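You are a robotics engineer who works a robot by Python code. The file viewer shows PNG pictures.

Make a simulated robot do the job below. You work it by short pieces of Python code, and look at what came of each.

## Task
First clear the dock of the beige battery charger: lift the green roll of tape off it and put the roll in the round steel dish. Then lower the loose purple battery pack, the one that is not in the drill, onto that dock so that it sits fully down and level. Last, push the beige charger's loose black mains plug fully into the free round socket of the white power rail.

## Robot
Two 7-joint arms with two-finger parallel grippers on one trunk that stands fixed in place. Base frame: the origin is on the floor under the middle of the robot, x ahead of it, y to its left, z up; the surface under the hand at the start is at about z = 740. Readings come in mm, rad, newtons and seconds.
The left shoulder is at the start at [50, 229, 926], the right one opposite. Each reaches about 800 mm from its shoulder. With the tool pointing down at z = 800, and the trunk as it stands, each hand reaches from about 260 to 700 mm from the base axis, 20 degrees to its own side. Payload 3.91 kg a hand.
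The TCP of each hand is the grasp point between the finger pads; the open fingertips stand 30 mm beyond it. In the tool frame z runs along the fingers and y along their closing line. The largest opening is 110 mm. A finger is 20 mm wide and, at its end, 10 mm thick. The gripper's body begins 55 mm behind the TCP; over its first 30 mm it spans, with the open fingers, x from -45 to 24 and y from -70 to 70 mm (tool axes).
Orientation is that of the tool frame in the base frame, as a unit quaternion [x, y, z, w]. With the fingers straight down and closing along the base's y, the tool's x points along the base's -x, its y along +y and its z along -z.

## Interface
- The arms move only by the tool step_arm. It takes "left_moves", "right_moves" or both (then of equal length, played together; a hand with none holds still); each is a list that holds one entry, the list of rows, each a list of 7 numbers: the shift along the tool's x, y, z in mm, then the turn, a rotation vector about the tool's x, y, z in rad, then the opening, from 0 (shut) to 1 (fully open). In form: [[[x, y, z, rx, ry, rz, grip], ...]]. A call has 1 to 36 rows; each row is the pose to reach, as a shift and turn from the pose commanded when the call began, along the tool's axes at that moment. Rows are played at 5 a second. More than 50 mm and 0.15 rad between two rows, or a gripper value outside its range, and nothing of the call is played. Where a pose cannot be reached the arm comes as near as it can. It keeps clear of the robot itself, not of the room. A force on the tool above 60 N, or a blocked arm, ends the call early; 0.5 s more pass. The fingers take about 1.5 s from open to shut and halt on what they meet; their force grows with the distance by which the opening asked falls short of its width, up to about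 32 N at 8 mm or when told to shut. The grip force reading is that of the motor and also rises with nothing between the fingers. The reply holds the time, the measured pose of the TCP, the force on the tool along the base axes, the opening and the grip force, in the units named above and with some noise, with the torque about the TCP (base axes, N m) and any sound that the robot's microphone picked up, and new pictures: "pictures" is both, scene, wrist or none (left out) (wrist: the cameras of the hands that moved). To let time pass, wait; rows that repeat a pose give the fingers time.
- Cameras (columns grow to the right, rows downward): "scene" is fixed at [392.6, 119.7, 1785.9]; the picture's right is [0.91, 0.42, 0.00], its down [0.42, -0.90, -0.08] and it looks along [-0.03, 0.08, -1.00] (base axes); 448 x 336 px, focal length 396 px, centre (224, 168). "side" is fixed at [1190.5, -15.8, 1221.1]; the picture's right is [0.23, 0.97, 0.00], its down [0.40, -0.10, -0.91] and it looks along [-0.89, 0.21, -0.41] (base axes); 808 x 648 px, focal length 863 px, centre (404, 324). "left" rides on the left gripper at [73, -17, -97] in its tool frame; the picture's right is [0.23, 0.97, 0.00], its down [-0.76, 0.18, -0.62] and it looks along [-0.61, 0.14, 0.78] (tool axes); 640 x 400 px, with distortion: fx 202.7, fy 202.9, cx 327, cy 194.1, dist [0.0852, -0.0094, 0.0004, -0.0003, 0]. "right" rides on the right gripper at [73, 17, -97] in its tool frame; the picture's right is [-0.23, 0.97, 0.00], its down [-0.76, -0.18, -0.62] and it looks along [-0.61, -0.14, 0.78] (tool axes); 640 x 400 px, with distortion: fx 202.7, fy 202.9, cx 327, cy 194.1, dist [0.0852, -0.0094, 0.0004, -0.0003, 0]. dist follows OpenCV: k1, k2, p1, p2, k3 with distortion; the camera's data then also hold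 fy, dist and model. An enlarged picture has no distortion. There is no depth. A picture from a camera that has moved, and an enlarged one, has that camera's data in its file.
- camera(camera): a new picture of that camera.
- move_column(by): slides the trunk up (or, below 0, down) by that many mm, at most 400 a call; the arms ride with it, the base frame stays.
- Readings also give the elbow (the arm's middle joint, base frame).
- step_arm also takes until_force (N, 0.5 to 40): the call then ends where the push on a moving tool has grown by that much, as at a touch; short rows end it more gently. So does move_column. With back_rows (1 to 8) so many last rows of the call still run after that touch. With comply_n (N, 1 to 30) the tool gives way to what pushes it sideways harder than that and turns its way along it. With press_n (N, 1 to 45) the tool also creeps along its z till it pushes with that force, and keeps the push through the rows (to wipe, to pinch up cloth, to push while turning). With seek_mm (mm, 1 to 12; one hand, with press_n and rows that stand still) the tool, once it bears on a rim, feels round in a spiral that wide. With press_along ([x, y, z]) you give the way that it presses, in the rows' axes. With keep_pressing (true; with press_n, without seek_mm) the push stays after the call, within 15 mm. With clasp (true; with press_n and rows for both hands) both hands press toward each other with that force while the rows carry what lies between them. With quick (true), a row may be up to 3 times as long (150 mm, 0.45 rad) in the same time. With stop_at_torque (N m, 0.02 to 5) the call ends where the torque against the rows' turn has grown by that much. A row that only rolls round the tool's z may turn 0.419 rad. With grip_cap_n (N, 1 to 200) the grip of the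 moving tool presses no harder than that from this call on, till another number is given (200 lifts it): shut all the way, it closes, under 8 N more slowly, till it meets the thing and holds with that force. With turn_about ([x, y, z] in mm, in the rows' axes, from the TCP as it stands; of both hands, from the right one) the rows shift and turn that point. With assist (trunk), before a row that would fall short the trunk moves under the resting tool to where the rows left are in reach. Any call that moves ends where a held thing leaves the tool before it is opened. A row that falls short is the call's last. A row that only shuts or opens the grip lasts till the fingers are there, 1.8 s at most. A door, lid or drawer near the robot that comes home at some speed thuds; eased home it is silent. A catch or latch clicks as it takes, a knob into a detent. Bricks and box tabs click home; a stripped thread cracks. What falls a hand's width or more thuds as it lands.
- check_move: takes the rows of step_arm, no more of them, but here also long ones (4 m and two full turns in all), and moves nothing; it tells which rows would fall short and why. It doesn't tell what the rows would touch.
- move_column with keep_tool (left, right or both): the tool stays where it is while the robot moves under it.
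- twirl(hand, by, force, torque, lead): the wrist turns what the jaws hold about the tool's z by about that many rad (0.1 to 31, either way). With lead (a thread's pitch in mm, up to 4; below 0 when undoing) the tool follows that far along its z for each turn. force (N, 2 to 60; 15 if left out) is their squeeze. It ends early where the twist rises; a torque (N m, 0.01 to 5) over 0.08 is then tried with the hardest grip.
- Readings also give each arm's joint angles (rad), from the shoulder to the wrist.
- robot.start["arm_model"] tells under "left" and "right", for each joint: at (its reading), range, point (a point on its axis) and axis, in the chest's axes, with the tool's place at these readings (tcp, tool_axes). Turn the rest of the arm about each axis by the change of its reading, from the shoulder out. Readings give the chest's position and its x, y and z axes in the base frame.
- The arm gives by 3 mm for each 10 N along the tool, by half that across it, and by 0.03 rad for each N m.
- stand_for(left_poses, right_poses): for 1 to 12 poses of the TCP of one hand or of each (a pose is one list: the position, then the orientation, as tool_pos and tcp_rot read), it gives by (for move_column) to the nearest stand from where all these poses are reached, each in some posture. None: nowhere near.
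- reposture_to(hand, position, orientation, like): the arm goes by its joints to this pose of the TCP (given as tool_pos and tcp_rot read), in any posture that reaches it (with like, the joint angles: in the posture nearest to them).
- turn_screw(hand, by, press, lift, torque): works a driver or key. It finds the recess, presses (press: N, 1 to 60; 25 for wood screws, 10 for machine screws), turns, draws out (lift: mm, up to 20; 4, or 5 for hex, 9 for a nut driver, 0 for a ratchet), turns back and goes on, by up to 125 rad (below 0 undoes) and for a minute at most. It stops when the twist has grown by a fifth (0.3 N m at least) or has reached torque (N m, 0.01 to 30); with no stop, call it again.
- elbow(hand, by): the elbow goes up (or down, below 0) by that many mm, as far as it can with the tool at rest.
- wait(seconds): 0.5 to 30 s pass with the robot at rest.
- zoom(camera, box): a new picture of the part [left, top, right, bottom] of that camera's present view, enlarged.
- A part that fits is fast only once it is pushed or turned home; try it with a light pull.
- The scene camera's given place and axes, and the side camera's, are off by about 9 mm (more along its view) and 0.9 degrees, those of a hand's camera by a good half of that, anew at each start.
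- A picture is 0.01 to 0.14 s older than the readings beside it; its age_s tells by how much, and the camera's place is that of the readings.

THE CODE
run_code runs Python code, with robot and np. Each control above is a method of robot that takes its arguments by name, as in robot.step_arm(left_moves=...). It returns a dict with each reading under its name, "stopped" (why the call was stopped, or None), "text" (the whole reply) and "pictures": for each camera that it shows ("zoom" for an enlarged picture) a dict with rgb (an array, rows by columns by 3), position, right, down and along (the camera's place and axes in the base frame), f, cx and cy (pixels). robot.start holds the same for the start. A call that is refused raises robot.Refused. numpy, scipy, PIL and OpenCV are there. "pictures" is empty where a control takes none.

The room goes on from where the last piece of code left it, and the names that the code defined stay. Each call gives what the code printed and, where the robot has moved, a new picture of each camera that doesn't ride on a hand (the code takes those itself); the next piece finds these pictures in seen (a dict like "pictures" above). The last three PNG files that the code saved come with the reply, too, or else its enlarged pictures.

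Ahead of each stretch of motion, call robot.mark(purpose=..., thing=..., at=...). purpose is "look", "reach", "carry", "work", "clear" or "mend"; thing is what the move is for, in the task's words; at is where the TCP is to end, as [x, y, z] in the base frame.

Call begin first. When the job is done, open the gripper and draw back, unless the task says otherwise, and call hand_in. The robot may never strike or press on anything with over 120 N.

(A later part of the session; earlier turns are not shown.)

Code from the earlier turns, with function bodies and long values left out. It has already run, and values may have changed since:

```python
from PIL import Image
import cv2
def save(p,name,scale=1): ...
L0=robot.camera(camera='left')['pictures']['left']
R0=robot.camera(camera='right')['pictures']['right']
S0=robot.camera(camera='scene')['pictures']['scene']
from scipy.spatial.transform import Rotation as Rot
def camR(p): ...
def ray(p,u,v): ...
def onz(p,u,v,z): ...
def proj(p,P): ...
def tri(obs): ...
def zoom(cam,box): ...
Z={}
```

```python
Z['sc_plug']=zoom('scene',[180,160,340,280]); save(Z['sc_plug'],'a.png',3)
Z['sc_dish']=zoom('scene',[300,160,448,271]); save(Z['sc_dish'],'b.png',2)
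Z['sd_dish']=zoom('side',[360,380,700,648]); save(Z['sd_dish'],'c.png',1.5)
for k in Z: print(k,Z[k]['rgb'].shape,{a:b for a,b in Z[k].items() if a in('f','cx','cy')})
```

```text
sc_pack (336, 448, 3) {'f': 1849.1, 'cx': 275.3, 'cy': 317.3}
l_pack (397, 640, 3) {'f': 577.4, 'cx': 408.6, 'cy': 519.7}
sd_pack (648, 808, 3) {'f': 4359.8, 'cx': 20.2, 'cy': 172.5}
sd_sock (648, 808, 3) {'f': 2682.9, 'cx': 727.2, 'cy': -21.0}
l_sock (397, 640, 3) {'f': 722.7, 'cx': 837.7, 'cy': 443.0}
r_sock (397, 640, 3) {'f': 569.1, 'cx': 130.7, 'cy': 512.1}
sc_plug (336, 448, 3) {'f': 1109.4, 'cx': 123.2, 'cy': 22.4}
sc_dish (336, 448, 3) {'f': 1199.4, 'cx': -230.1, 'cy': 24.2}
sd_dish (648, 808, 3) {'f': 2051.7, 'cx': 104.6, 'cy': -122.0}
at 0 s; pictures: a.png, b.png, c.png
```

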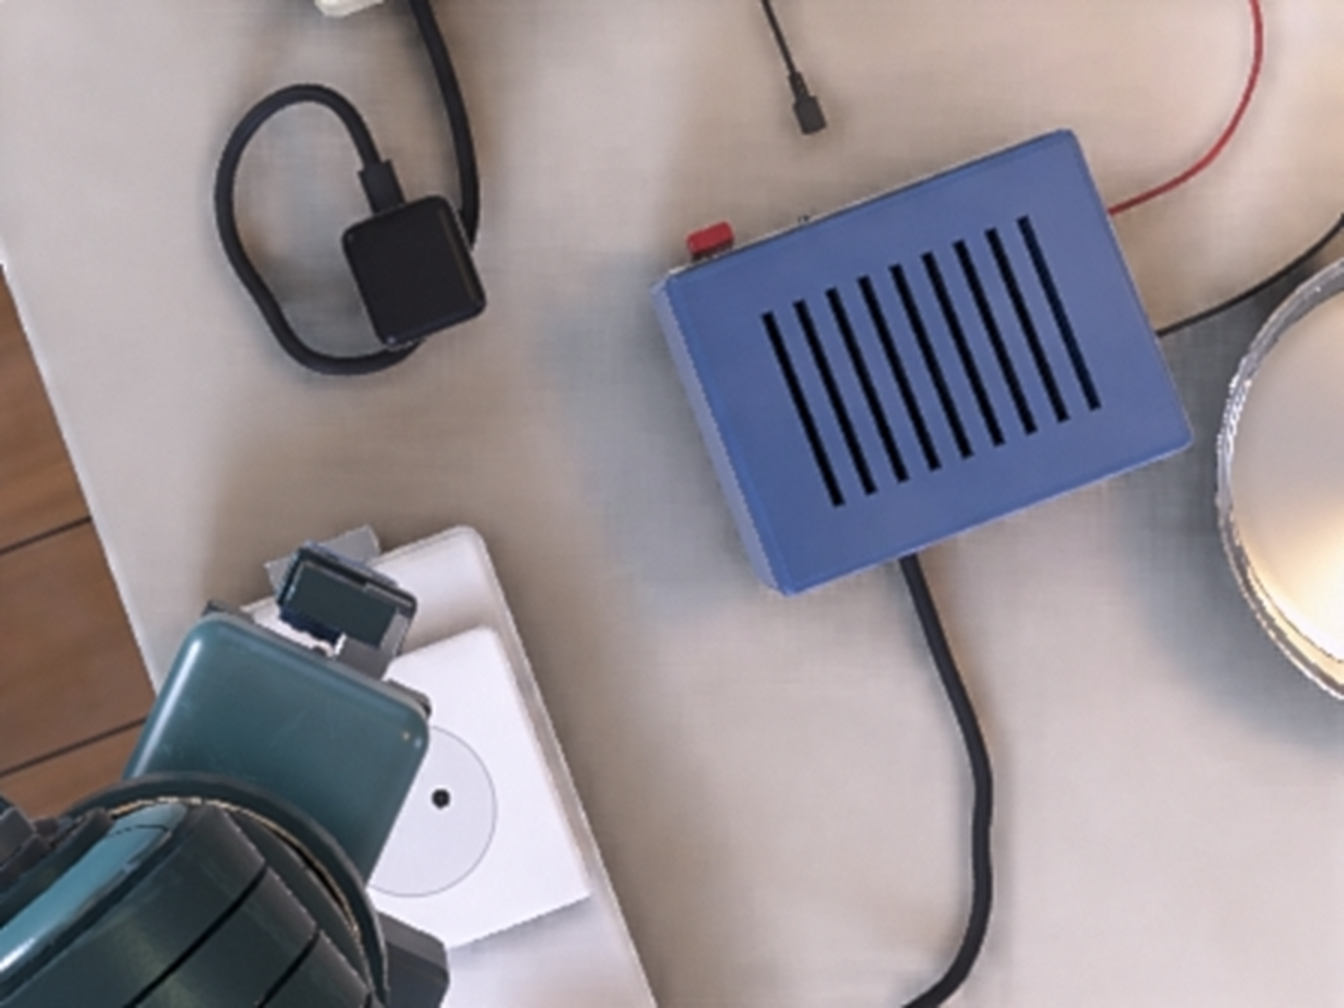

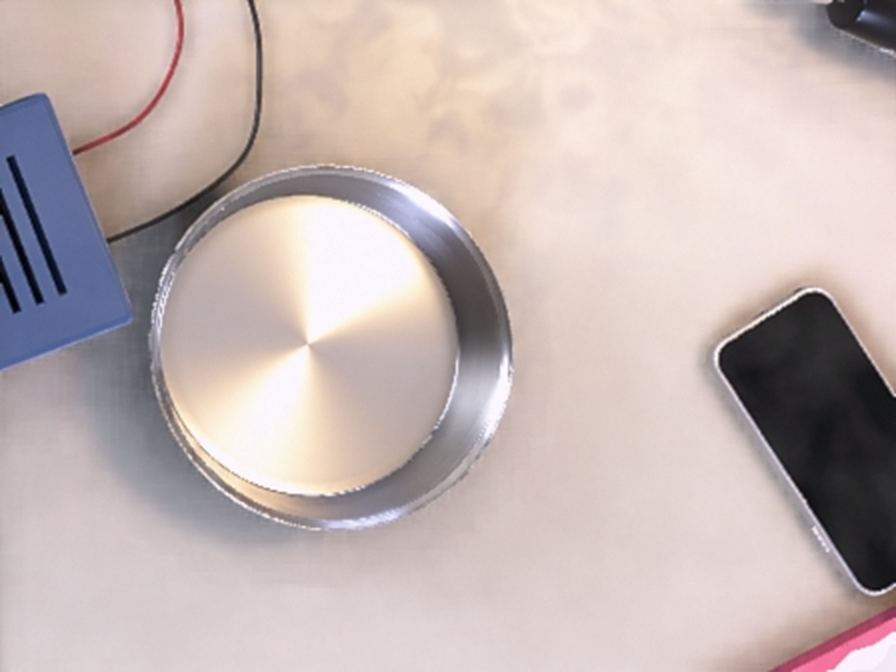

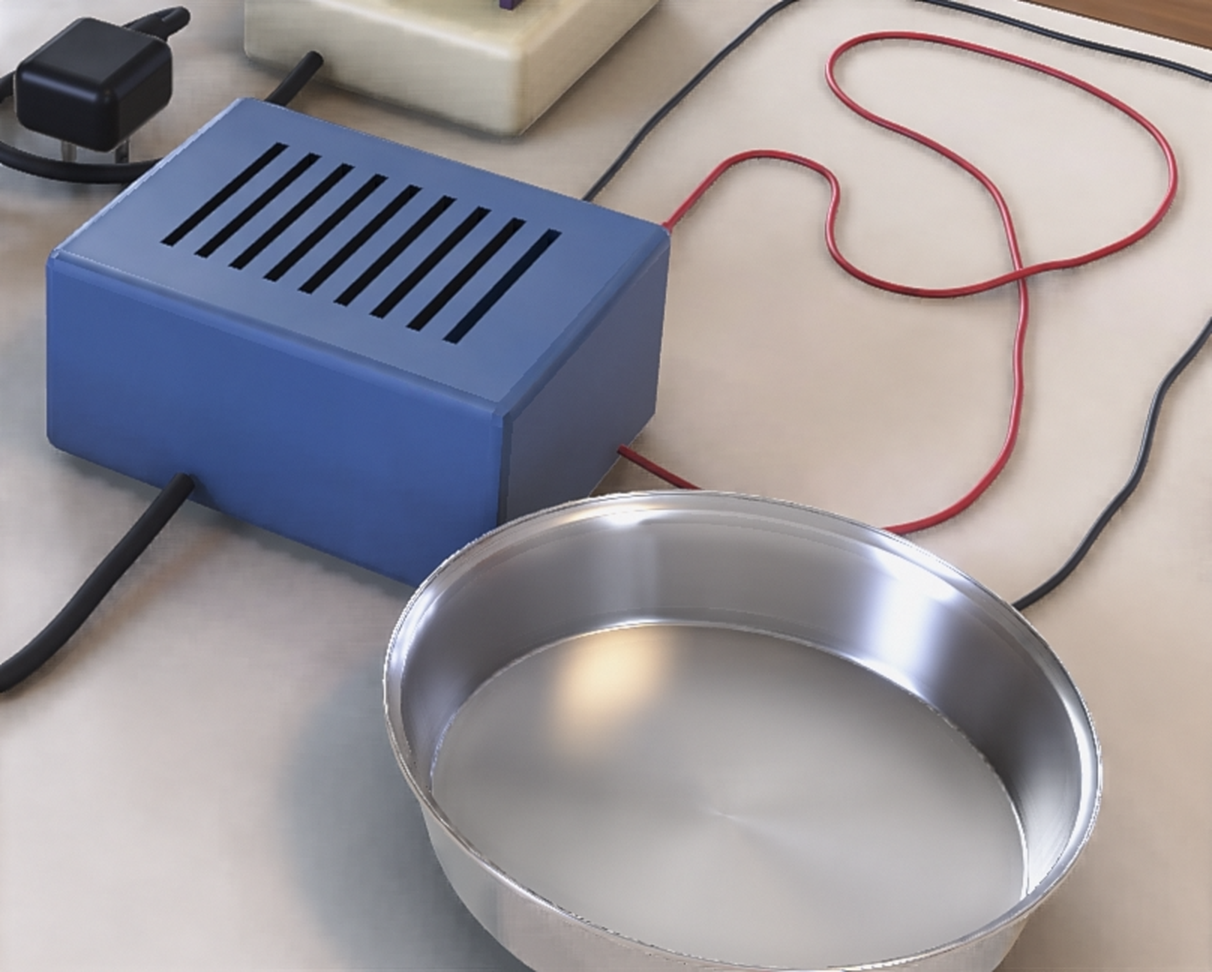

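```python
from scipy.optimize import least_squares
for k in Z: Z[k]['cam']={'sc':'scene','sd':'side','l':'left','r':'right'}[k.split('_')[0]]
OBS=[]
def add(pic,s,**pts):
    for n,(u,v) in pts.items(): OBS.append((n,pic,u/s,v/s))
add('sc_pack',2,pA=(162.5,259),pB=(201.5,246),gTL=(95,207),gTR=(217,163),gBR=(267,299),gBL=(145,344),dA=(590,354),dB=(627,340),ledR=(414,203),ledG=(432,250),rLf=(457,293),rLn=(524,481),rRf=(691,207),rRn=(760,396),tape=(607,329))
add('l_pack',2,pA=(573,43),pB=(604,96),gBL=(472,40),gBR=(571,206),gTR=(704,96),dA=(633,562),dB=(656,593),ledR=(730,348),ledG=(688,379),rLf=(649,417),rLn=(497,532),rRf=(781,629),rRn=(641,719))
add('sd_pack',1.5,pA=(255,158.5),pB=(313,173),gBL=(131,184),gBR=(319,232),gTR=(435,152),gTL=(250,106),rLn=(365,513),rRf=(934,487),rRn=(773,628),tape=(661,422))
add('sd_sock',1.5,hA=(350.5,470),hB=(422,497))
add('l_sock',2,hA=(321.5,505.5),hB=(395,563),screw=(622,329))
add('r_sock',2,hA=(273.5,588.5),hB=(320.5,618.5),screw=(417,370),s1f=(845,604),s9f=(1002,728),con=(975,486))
add('sc_plug',3,hB=(441,798),s1f=(767,314),s1n=(839,505),s9f=(1023,217),s9n=(1096,408),con=(810,117))
add('sd_dish',1.5,s1f=(283,144),s1n=(168,244),s9f=(555,231),s9n=(451,342),dish=(722,817))
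add('sc_dish',2,dish=(308,345))
CAMS=['scene','side','left','right']
CORR={c:np.zeros(6) for c in CAMS}
def fix(p,c=None,cam=None):
    c=CORR[cam or p['cam']] if c is None else c
    M=camR(p); q=dict(p); q['position']=np.array(p['position'])+M@c[:3]
    M2=M@Rot.from_rotvec(c[3:]).as_matrix(); q['right'],q['down'],q['along']=M2.T
    return q
PT={}; PRI=[]
def bundle(verbose=True):
    names=sorted({o[0] for o in OBS})
    X0=[]
    for n in names:
        X0.append(PT[n] if n in PT else tri([(fix(Z[k]),u,v) for m,k,u,v in OBS if m==n])[0])
    pics=sorted({o[1] for o in OBS})
    idx={k:[i for i,o in enumerate(OBS) if o[1]==k] for k in pics}
    ni=np.array([names.index(o[0]) for o in OBS]); uv=np.array([o[2:] for o in OBS])
    def f(x,raw=False):
        C=x[:24].reshape(4,6); X=x[24:].reshape(-1,3); r=np.zeros((len(OBS),2))
        for k in pics:
            p=fix(Z[k],C[CAMS.index(Z[k]['cam'])]); i=idx[k]
            dep=(X[ni[i]]-p['position'])@p['along']
            r[i]=(proj(p,X[ni[i]])-uv[i])*dep[:,None]/p['f']
        if raw: return r
        out=[r.ravel()/0.4]
        for j,c in enumerate(CAMS):
            s=np.array([4,4,8,.009,.009,.009])*(1 if j<2 else .55); out.append(C[j]/s)
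        for fn in PRI: out.append(np.atleast_1d(fn(dict(zip(names,X)))))
        return np.concatenate(out)
    x0=np.concatenate([np.concatenate([CORR[c] for c in CAMS]),np.ravel(X0)])
    s=least_squares(f,x0,x_scale=np.concatenate([np.tile([1,1,1,.002,.002,.002],4),np.ones(len(names)*3)]))
    for j,c in enumerate(CAMS): CORR[c]=s.x[6*j:6*j+6]; print(c,CORR[c][:3],np.degrees(CORR[c][3:]))
    r=f(s.x,True); cov=np.linalg.inv(s.jac.T@s.jac); sd=np.sqrt(np.diag(cov))[24:].reshape(-1,3)
    for j,n in enumerate(names):
        PT[n]=s.x[24+3*j:27+3*j]
        if verbose: print(n,PT[n],'sd',sd[j].round(1),'res',np.linalg.norm(r[ni==j],axis=1).round(1))
PRI.append(lambda X:(X['con'][2]-744)/3)
PRI.append(lambda X:(X['dish'][2]-742)/3)
bundle()
def ang(v): return np.degrees(np.arctan2(v[1],v[0]))
for a,b in [('gBL','gBR'),('gTL','gTR'),('gBR','gTR'),('gBL','gTL'),('rLn','rLf'),('rRn','rRf'),('rLn','rRn'),('hA','hB'),('pA','pB'),('dA','dB')]:
    d=PT[b]-PT[a]; print(a,b,np.linalg.norm(d).round(1),ang(d).round(1))
```

```text
scene [ 5.61 -0.75 13.49] [0.45 0.55 0.31]
side [5.58 2.02 0.33] [-0.02  0.06 -0.73]
left [ 0.45  1.   -3.68] [-0.19 -0.07  0.08]
right [-3.47 -1.2  -2.79] [-0.01 -0.41 -0.05]
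con [497.25 256.16 739.71] sd [2.5 2.1 2.1] res [0.4 0.4]
dA [345.21 285.07 772.25] sd [2.4 2.  2.7] res [0. 0.]
dB [352.85 292.99 771.77] sd [2.4 2.  2.7] res [0.1 0.1]
dish [716.55 232.79 747.07] sd [3.  2.2 1.9] res [0.2 0.2]
gBL [235.15 235.67 784.84] sd [2.4 2.  2.6] res [0.4 0.3 0.2]
gBR [260.6  260.67 785.17] sd [2.4 2.  2.5] res [0.4 0.2 0.3]
gTL [207.29 263.8  784.86] sd [2.5 2.  2.7] res [0.2 0.2]
gTR [232.61 288.82 784.96] sd [2.5 2.  2.6] res [0.4 0.3 0. ]
hA [462.39   8.59 779.18] sd [2.4 2.  2.3] res [0.1 0.  0.1]
hB [475.96  22.16 779.24] sd [2.4 2.  2.2] res [0.1 0.1 0.1 0.1]
ledG [293.74 293.56 770.85] sd [2.4 2.  2.9] res [0. 0.]
ledR [283.82 303.48 770.75] sd [2.4 2.  3. ] res [0. 0.]
pA [230.18 258.39 785.44] sd [2.5 2.  2.6] res [0.2 0.2 0.1]
pB [238.08 266.18 785.42] sd [2.4 2.  2.6] res [0.1 0.  0. ]
rLf [305.03 284.81 773.83] sd [2.4 2.  2.8] res [0.4 0.3]
rLn [343.96 245.38 776.68] sd [2.4 1.9 2.3] res [0.4 0.4 0.1]
rRf [353.58 332.71 776.72] sd [2.4 2.1 2.3] res [0.2 0.4 0.2]
rRn [392.23 293.66 776.38] sd [2.4 2.  2.2] res [0.5 0.5 0.1]
s1f [503.87 190.49 798.51] sd [2.4 1.9 1.9] res [0.1 0.1 0. ]
s1n [545.35 148.71 798.17] sd [2.5 1.9 1.9] res [0.2 0.2]
s9f [560.89 247.18 798.71] sd [2.5 1.9 1.8] res [0.3 0.4 0.2]
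s9n [602.38 205.41 798.23] sd [2.6 2.  1.8] res [0.1 0.1]
screw [415.79  69.06 738.5 ] sd [2.5 2.  2.4] res [0. 0.]
tape [347.44 290.48 789.07] sd [2.4 2.  2.3] res [0. 0.]
gBL gBR 35.7 44.5
gTL gTR 35.6 44.7
gBR gTR 39.7 134.8
gBL gTL 39.6 134.7
rLn rLf 55.5 134.6
rRn rRf 54.9 134.7
rLn rRn 68.3 45.0
hA hB 19.2 45.0
pA pB 11.1 44.6
dA dB 11.0 46.0
at 0 s; pictures: none, as the robot has not moved
```

```python
ST={}
def upd(r):
    for h in('left','right'):
        if h+'_tool_pos' in r: ST[h]=(np.array(r[h+'_tool_pos'],float),Rot.from_quat(r[h+'_tcp_rot']).as_matrix(),r[h+'_finger_gap'],np.array(r[h+'_joint angles']))
    if 'chest position' in r: ST['chest']=np.array(r['chest position'])
upd(robot.start)
def zz(name,cam,box):
    Z[name]=zoom(cam,box); Z[name]['cam']=cam; return Z[name]
def overlay(p,segs,name,s=2,col=(255,0,0),dofix=True):
    im=cv2.resize(p['rgb'],None,fx=s,fy=s,interpolation=cv2.INTER_CUBIC).copy()
    q=fix(p) if dofix else p
    for sg in segs:
        uv=(proj(q,np.array(sg))*s-0.5)
        if len(uv)==1: cv2.circle(im,tuple(int(a) for a in np.round(uv[0]*16)),48,col,1,cv2.LINE_AA,4)
        else: cv2.polylines(im,[np.round(uv*16).astype(np.int32)],False,col,1,cv2.LINE_AA,4)
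    Image.fromarray(im).save(name)
def fingers(h):
    P,M,g,_=ST[h]; out=[]
    for s in(-1,1):
        out.append([P+M@np.array([x,s*(g/2+y),30]) for x,y in[(-10,0),(10,0),(10,10),(-10,10),(-10,0)]])
    return out
overlay(zz('sd_lf','side',[445,70,605,180]),fingers('left'),'a.png',1.5)
overlay(zz('sd_rf','side',[135,60,325,180]),fingers('right'),'b.png',1.5)
overlay(zz('l_f','left',[200,110,450,260]),fingers('left'),'c.png',2)
```

```text
at 0 s; pictures: a.png, b.png, c.png
```

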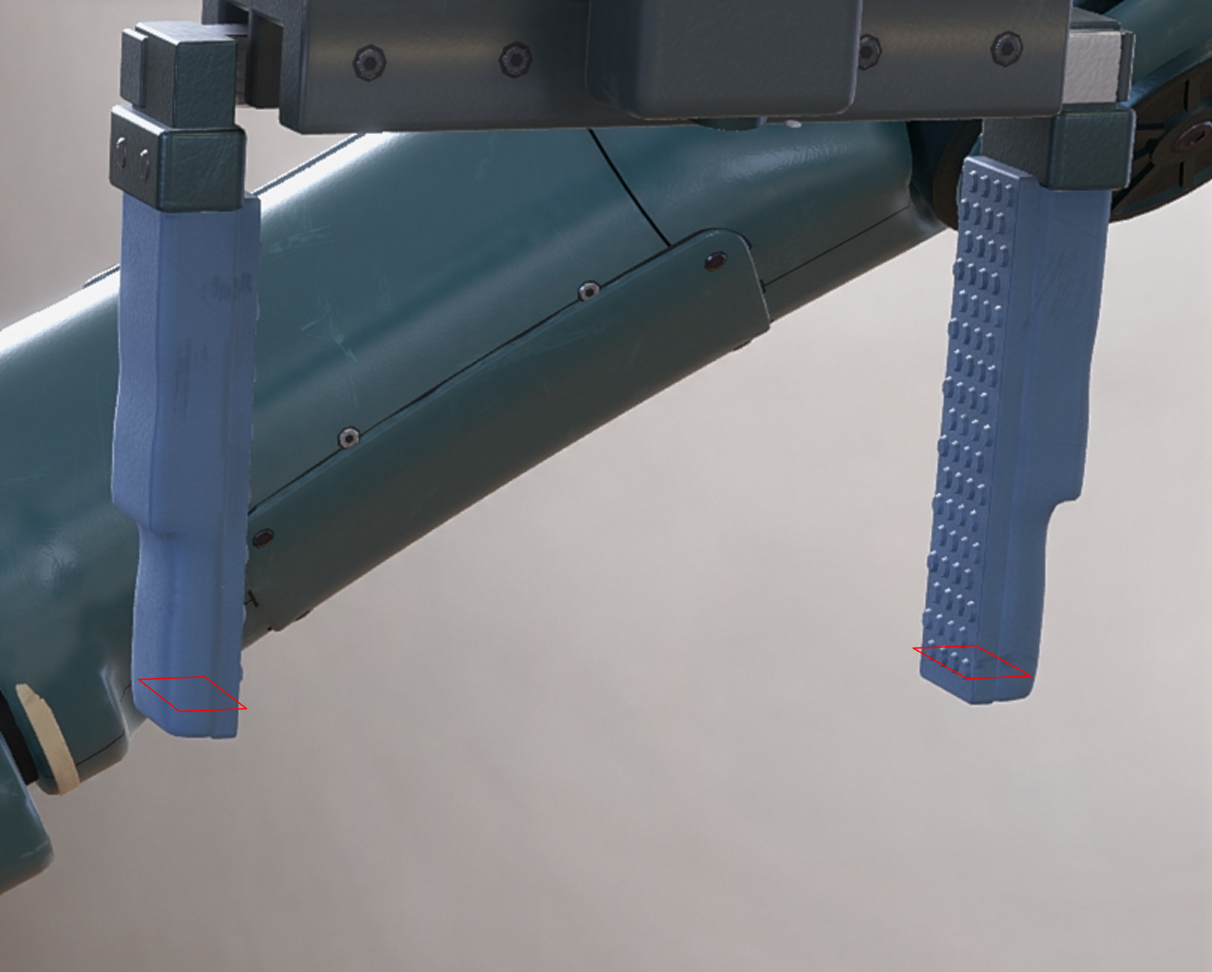

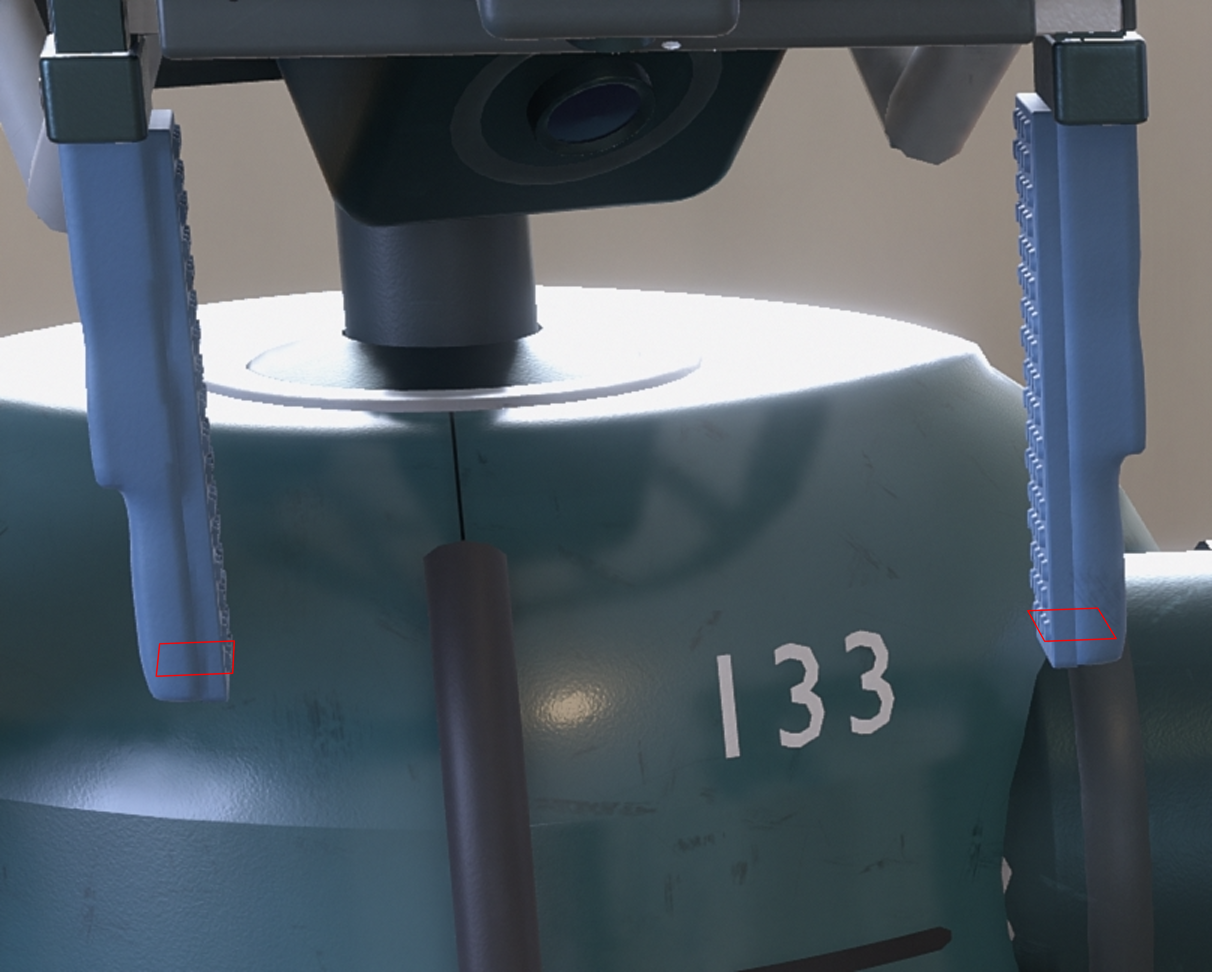

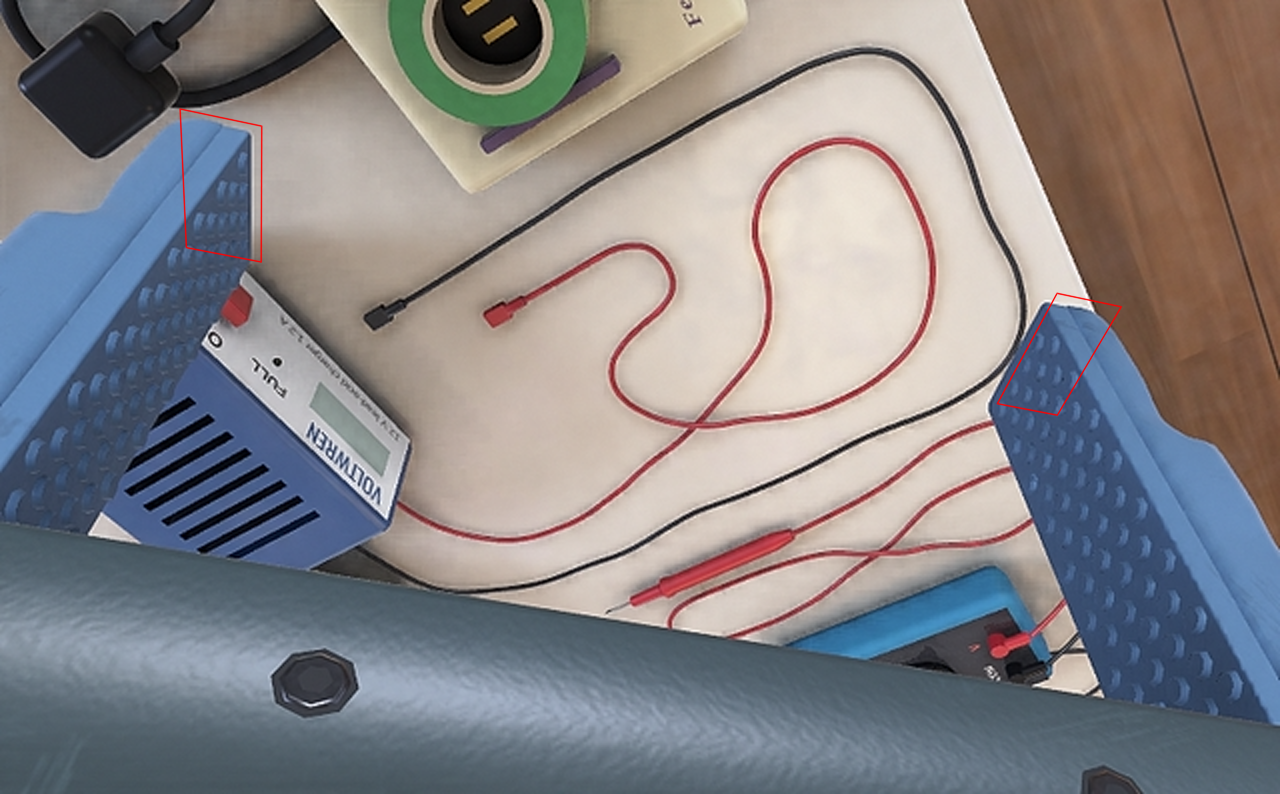

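```python
def known(name,h,xyz,sig=0.6):
    P,M,g,_=ST[h]; W=P+M@np.array(xyz,float); PT[name]=W.copy()
    PRI.append(lambda X,W=W,name=name,sig=sig:(X[name]-W)/sig)
for h in('left','right'):
    for sx,nx in((-10,'m'),(10,'p')):
        for sy,ny in((-56,'m'),(56,'p')):
            known(f'F{h[0]}{nx}{ny}',h,[sx,sy,30])
add('sd_lf',1.5,Flmm=(237,738),Flmp=(972,704),Flpp=(920,673))
add('sd_rf',1.5,Frmm=(227,700),Frmp=(1055,668))
add('l_f',2,Flpm=(250,131),Flmm=(252,262),Flpp=(1044,303),Flmp=(989,410))
overlay(zz('r_f','right',[200,110,450,260]),fingers('right'),'a.png',2)
save(zz('sd_plug','side',[330,355,450,445]),'b.png',1.5)
save(zz('sc_plug2','scene',[190,160,265,216]),'c.png',3)
```

```text
at 0 s; pictures: a.png, b.png, c.png
```

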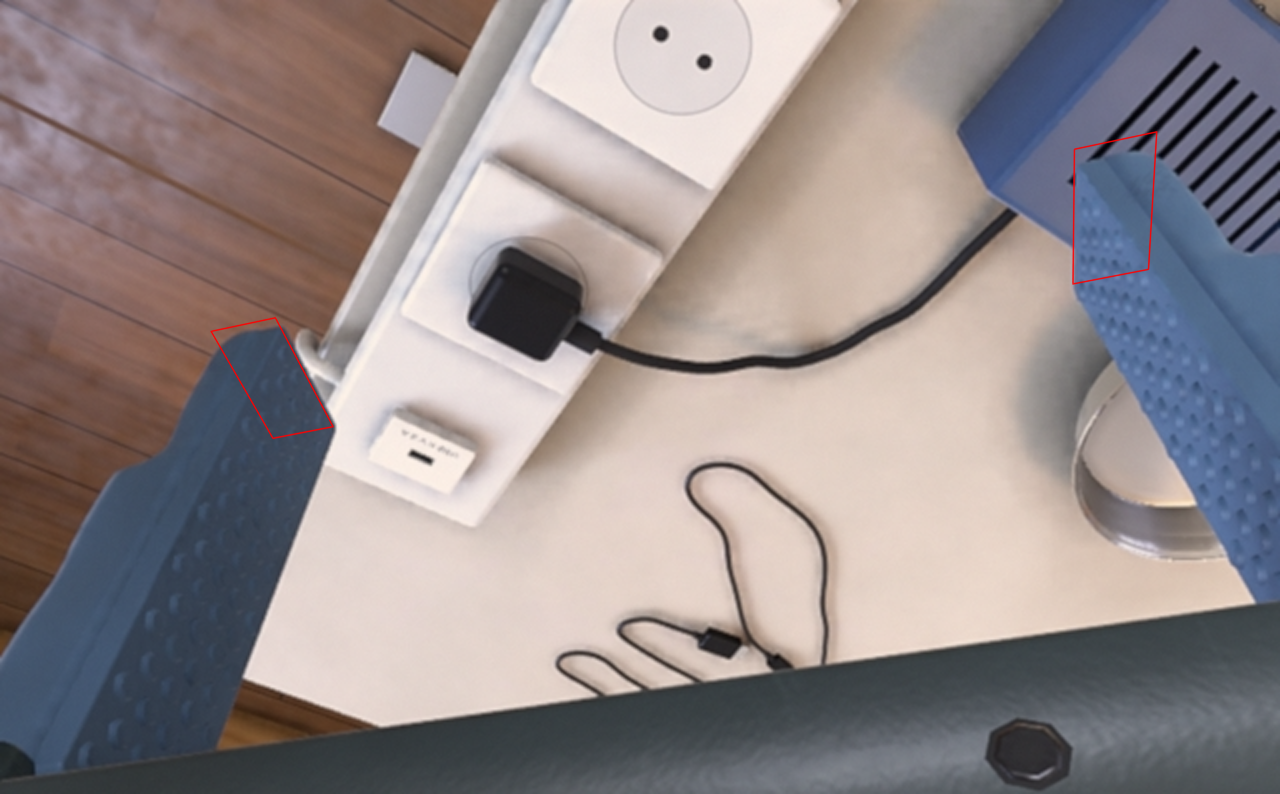

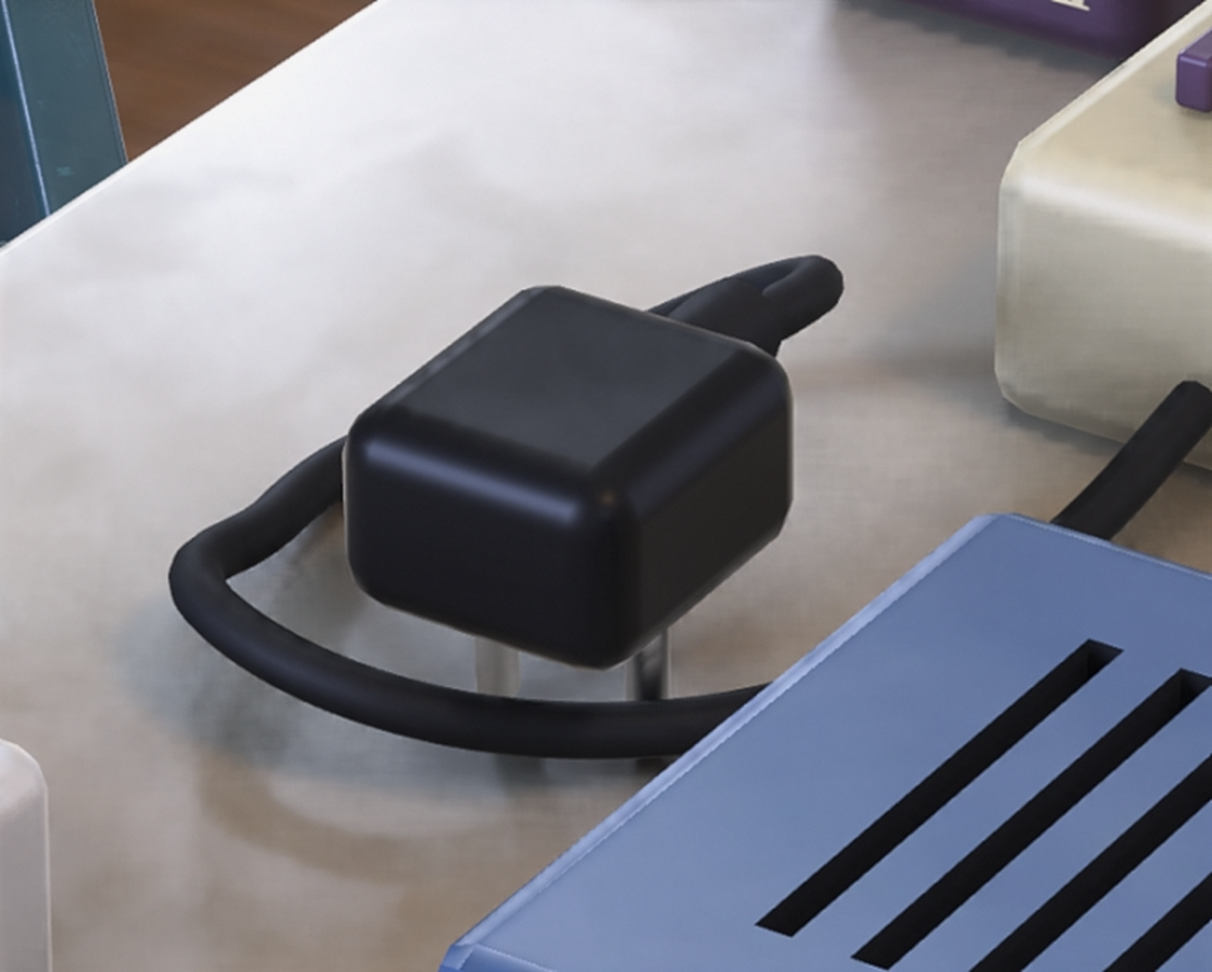

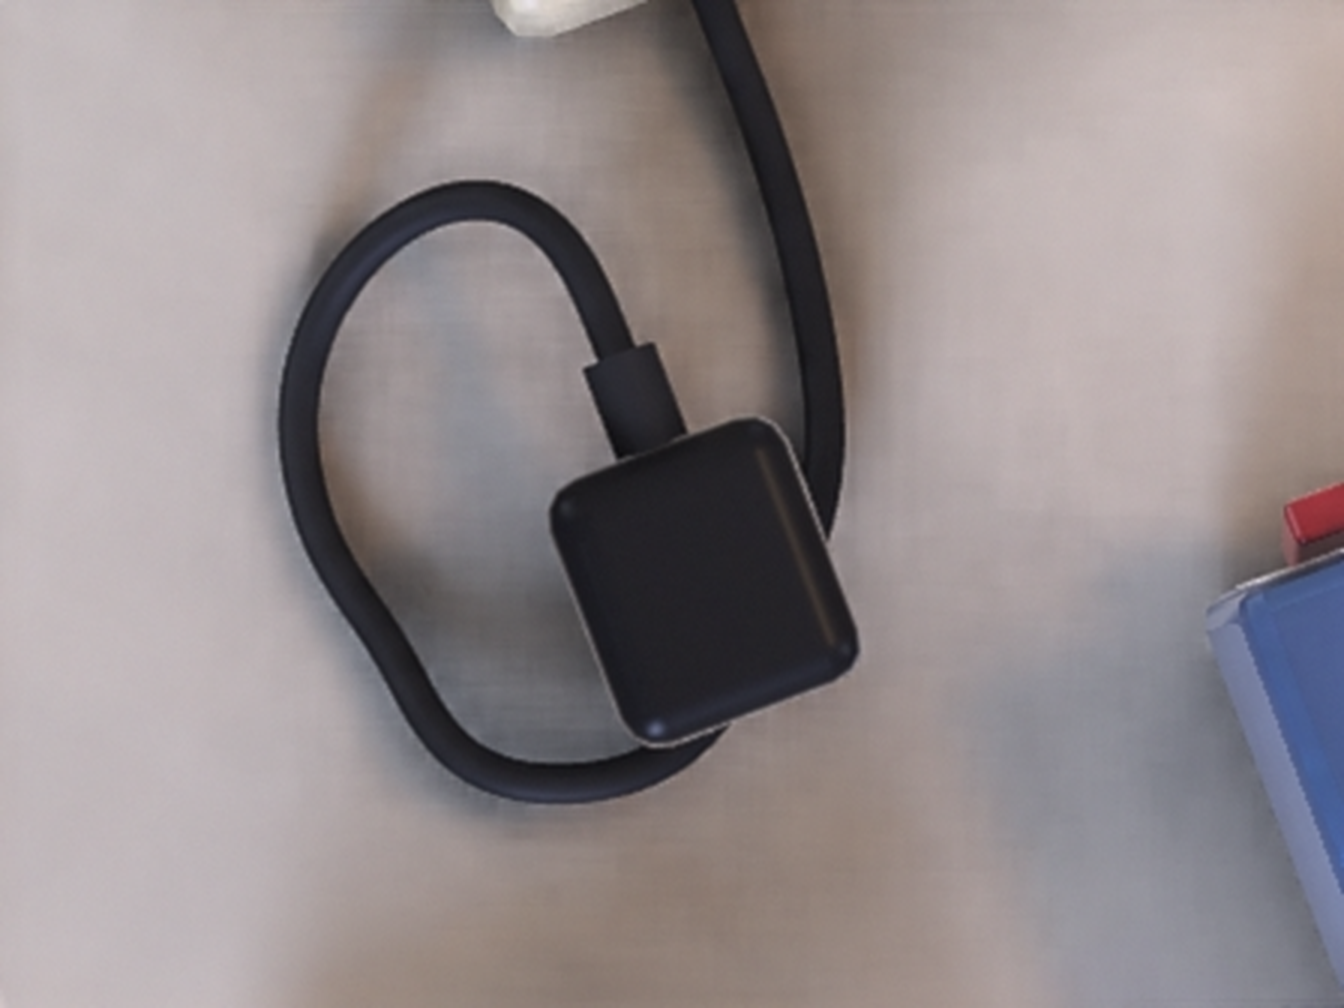

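```python
add('r_f',2,Frpm=(277,328),Frmm=(334,429),Frpp=(1079,164),Frmp=(1075,292))
PRI.append(lambda X:(X['screw'][2]-742)/2)
PRI.append(lambda X:np.array([X['s1f'][2]-X['s9n'][2],X['s1n'][2]-X['s9f'][2]])/0.4)
bundle()
U=np.array([1,1,0])/np.sqrt(2); V=np.array([-1,1,0])/np.sqrt(2); EZ=np.array([0,0,1.])
def Rz(d): return Rot.from_euler('z',d,degrees=True).as_matrix()
from scipy.spatial import ConvexHull
def rbox_pts(c,M,size,r,n=7):
    h=np.array(size)/2-r; pts=[]
    dirs=np.array([[np.cos(a)*np.cos(b),np.sin(a)*np.cos(b),np.sin(b)] for a in np.linspace(0,np.pi/2,n) for b in np.linspace(0,np.pi/2,n)])
    for s in np.array([[i,j,k] for i in(-1,1) for j in(-1,1) for k in(-1,1)]): pts.append(s*(h+r*dirs))
    return np.array(c)+np.vstack(pts)@M.T
def sil(p,pts):
    uv=proj(fix(p),pts); hv=ConvexHull(uv).vertices; return pts[np.r_[hv,hv[0]]]
def sil_res(p,pts,uvs):
    q=fix(p); uv=proj(q,pts); eq=ConvexHull(uv).equations
    dep=(pts.mean(0)-q['position'])@q['along']
    return (np.array(uvs)@eq[:,:2].T+eq[:,2]).max(1)*dep/q['f']
def fitbox(data,x0,prior=None):
    def f(x):
        pts=rbox_pts(x[:3],Rz(x[3]),x[4:7],x[7])
        r=[sil_res(Z[k],pts,np.array(uv)/s) for k,s,uv in data]
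        if prior: r.append(prior(x))
        return np.concatenate(r)
    s=least_squares(f,x0,diff_step=1e-4); print(s.x,'rms',np.sqrt(np.mean(s.fun**2)).round(2)); return s.x
packdata=[('sd_pack',1.5,[(79,240),(76,400),(150,473),(280,508),(483,200),(479,290),(300,115),(420,143),(200,122),(120,180),(85,448),(475,163)]),
 ('sc_pack',2,[(100,181),(200,146),(245,155),(72,230),(120,365),(190,391),(270,364),(70,203),(228,140)]),
 ('l_pack',2,[(450,65),(550,220),(443,30),(720,20),(742,72),(575,243)])]
xp=fitbox(packdata,[234,262,765,45,48,52,48,6])
plugdata=[('sd_plug',1.5,[(343,470),(347,550),(400,610),(560,659),(600,668),(700,597),(770,543),(792,490),(792,400),(740,340),(600,296),(500,311),(400,385),(540,286)]),
 ('sc_plug2',3,[(560,560),(615,700),(655,747),(760,714),(830,683),(858,650),(845,590),(790,450),(755,417),(720,424),(590,472),(552,505)]),
 ('l_sock',2,[(822,398),(850,434),(905,489),(930,501),(980,466),(1025,432),(880,341),(915,311),(938,301)]),
 ('r_sock',2,[(660,247),(705,183),(730,166),(760,177),(818,232),(790,288),(745,344),(722,361),(680,335)])]
xg=fitbox(plugdata,[400,160,772,45,34,38,24,4])
PK=rbox_pts(xp[:3],Rz(xp[3]),xp[4:7],xp[7]); PG=rbox_pts(xg[:3],Rz(xg[3]),xg[4:7],xg[7])
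def circ(c,r): return [np.array(c)+r*np.array([np.cos(a),np.sin(a),0]) for a in np.linspace(0,2*np.pi,50)]
overlay(Z['sd_pack'],[sil(Z['sd_pack'],PK),circ(PT['tape'],30.5),circ(PT['tape']-19*EZ,30.5)],'a.png',1.5)
pins=[[xg[:3]+s*9.5*U-EZ*xg[6]/2,xg[:3]+s*9.5*U-EZ*(xg[6]/2+19)] for s in(-1,1)]
overlay(Z['sd_plug'],[sil(Z['sd_plug'],PG)]+pins,'b.png',1.5)
```

```text
scene [ 5.24 -1.48 10.15] [0.51 0.44 0.32]
side [ 5.68  1.08 -0.11] [ 0.15  0.05 -0.68]
left [ 2.01  0.94 -6.99] [-0.12 -0.13  0.01]
right [-3.92 -2.07 -5.92] [-0.06 -0.35 -0.13]
Flmm [ 312.85  277.98 1002.19] sd [0.4 0.4 0.4] res [0.1 0.1]
Flmp [ 313.2   390.17 1002.42] sd [0.4 0.4 0.4] res [0.2 0.2]
Flpm [ 292.91  277.91 1002.49] sd [0.5 0.4 0.6] res [0.1]
Flpp [ 293.43  390.13 1002.42] sd [0.4 0.4 0.4] res [0.1 0.1]
Frmm [ 425.44  -36.16 1046.14] sd [0.5 0.4 0.5] res [0.  0.2]
Frmp [ 425.91   75.98 1046.14] sd [0.4 0.4 0.4] res [0.1 0. ]
Frpm [ 405.85  -36.36 1046.41] sd [0.5 0.5 0.5] res [0.1]
Frpp [ 406.04   76.   1046.49] sd [0.5 0.4 0.6] res [0.2]
con [494.72 256.83 740.89] sd [0.9 0.8 1.6] res [0.4 0.4]
dA [342.43 285.56 774.95] sd [0.8 0.6 1.5] res [0.1 0.1]
dB [350.08 293.47 774.43] sd [0.8 0.6 1.5] res [0. 0.]
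dish [714.16 233.32 748.5 ] sd [1.1 1.  1.1] res [0.2 0.2]
gBL [232.41 236.15 788.08] sd [0.8 0.6 0.8] res [0.3 0.3 0.1]
gBR [257.84 261.16 788.31] sd [0.7 0.6 0.8] res [0.4 0.2 0.3]
gTL [204.51 264.26 788.21] sd [0.9 0.7 0.9] res [0.2 0.2]
gTR [229.87 289.31 788.22] sd [0.8 0.6 0.8] res [0.4 0.3 0. ]
hA [459.92   8.78 781.74] sd [0.9 0.6 0.8] res [0.3 0.1 0.2]
hB [473.43  22.41 781.75] sd [0.9 0.6 0.8] res [0.3 0.1 0.2 0.2]
ledG [290.94 294.03 773.84] sd [0.8 0.6 1.7] res [0.1 0.1]
ledR [281.02 303.94 773.82] sd [0.8 0.6 1.9] res [0. 0.]
pA [227.45 258.87 788.71] sd [0.8 0.6 0.8] res [0.2 0.1 0.1]
pB [235.34 266.67 788.66] sd [0.8 0.6 0.8] res [0. 0. 0.]
rLf [302.24 285.29 776.72] sd [0.8 0.6 1.6] res [0.4 0.3]
rLn [341.19 245.87 779.49] sd [0.7 0.5 0.7] res [0.4 0.4 0.1]
rRf [350.79 333.25 779.46] sd [0.7 0.6 0.7] res [0.3 0.5 0.3]
rRn [389.48 294.19 778.99] sd [0.7 0.6 0.7] res [0.5 0.5 0.2]
s1f [501.24 190.91 800.53] sd [0.8 0.6 0.7] res [0.1 0.  0.2]
s1n [542.86 149.08 800.47] sd [0.9 0.7 0.8] res [0.2 0.2]
s9f [558.3  247.75 800.56] sd [0.8 0.7 0.8] res [0.3 0.3 0.2]
s9n [599.97 205.86 800.38] sd [0.9 0.8 0.8] res [0.2 0.2]
screw [413.28  69.22 741.02] sd [1.  0.7 1. ] res [0.1 0.1]
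tape [344.74 291.01 791.9 ] sd [0.8 0.6 0.8] res [0. 0.]
[231.14 262.68 762.82  45.17  51.96  56.64  50.07   7.87] rms 0.39
[402.28 160.56 768.72  45.46  35.52  39.76  23.99   5.86] rms 0.25
at 0 s; pictures: a.png, b.png
```

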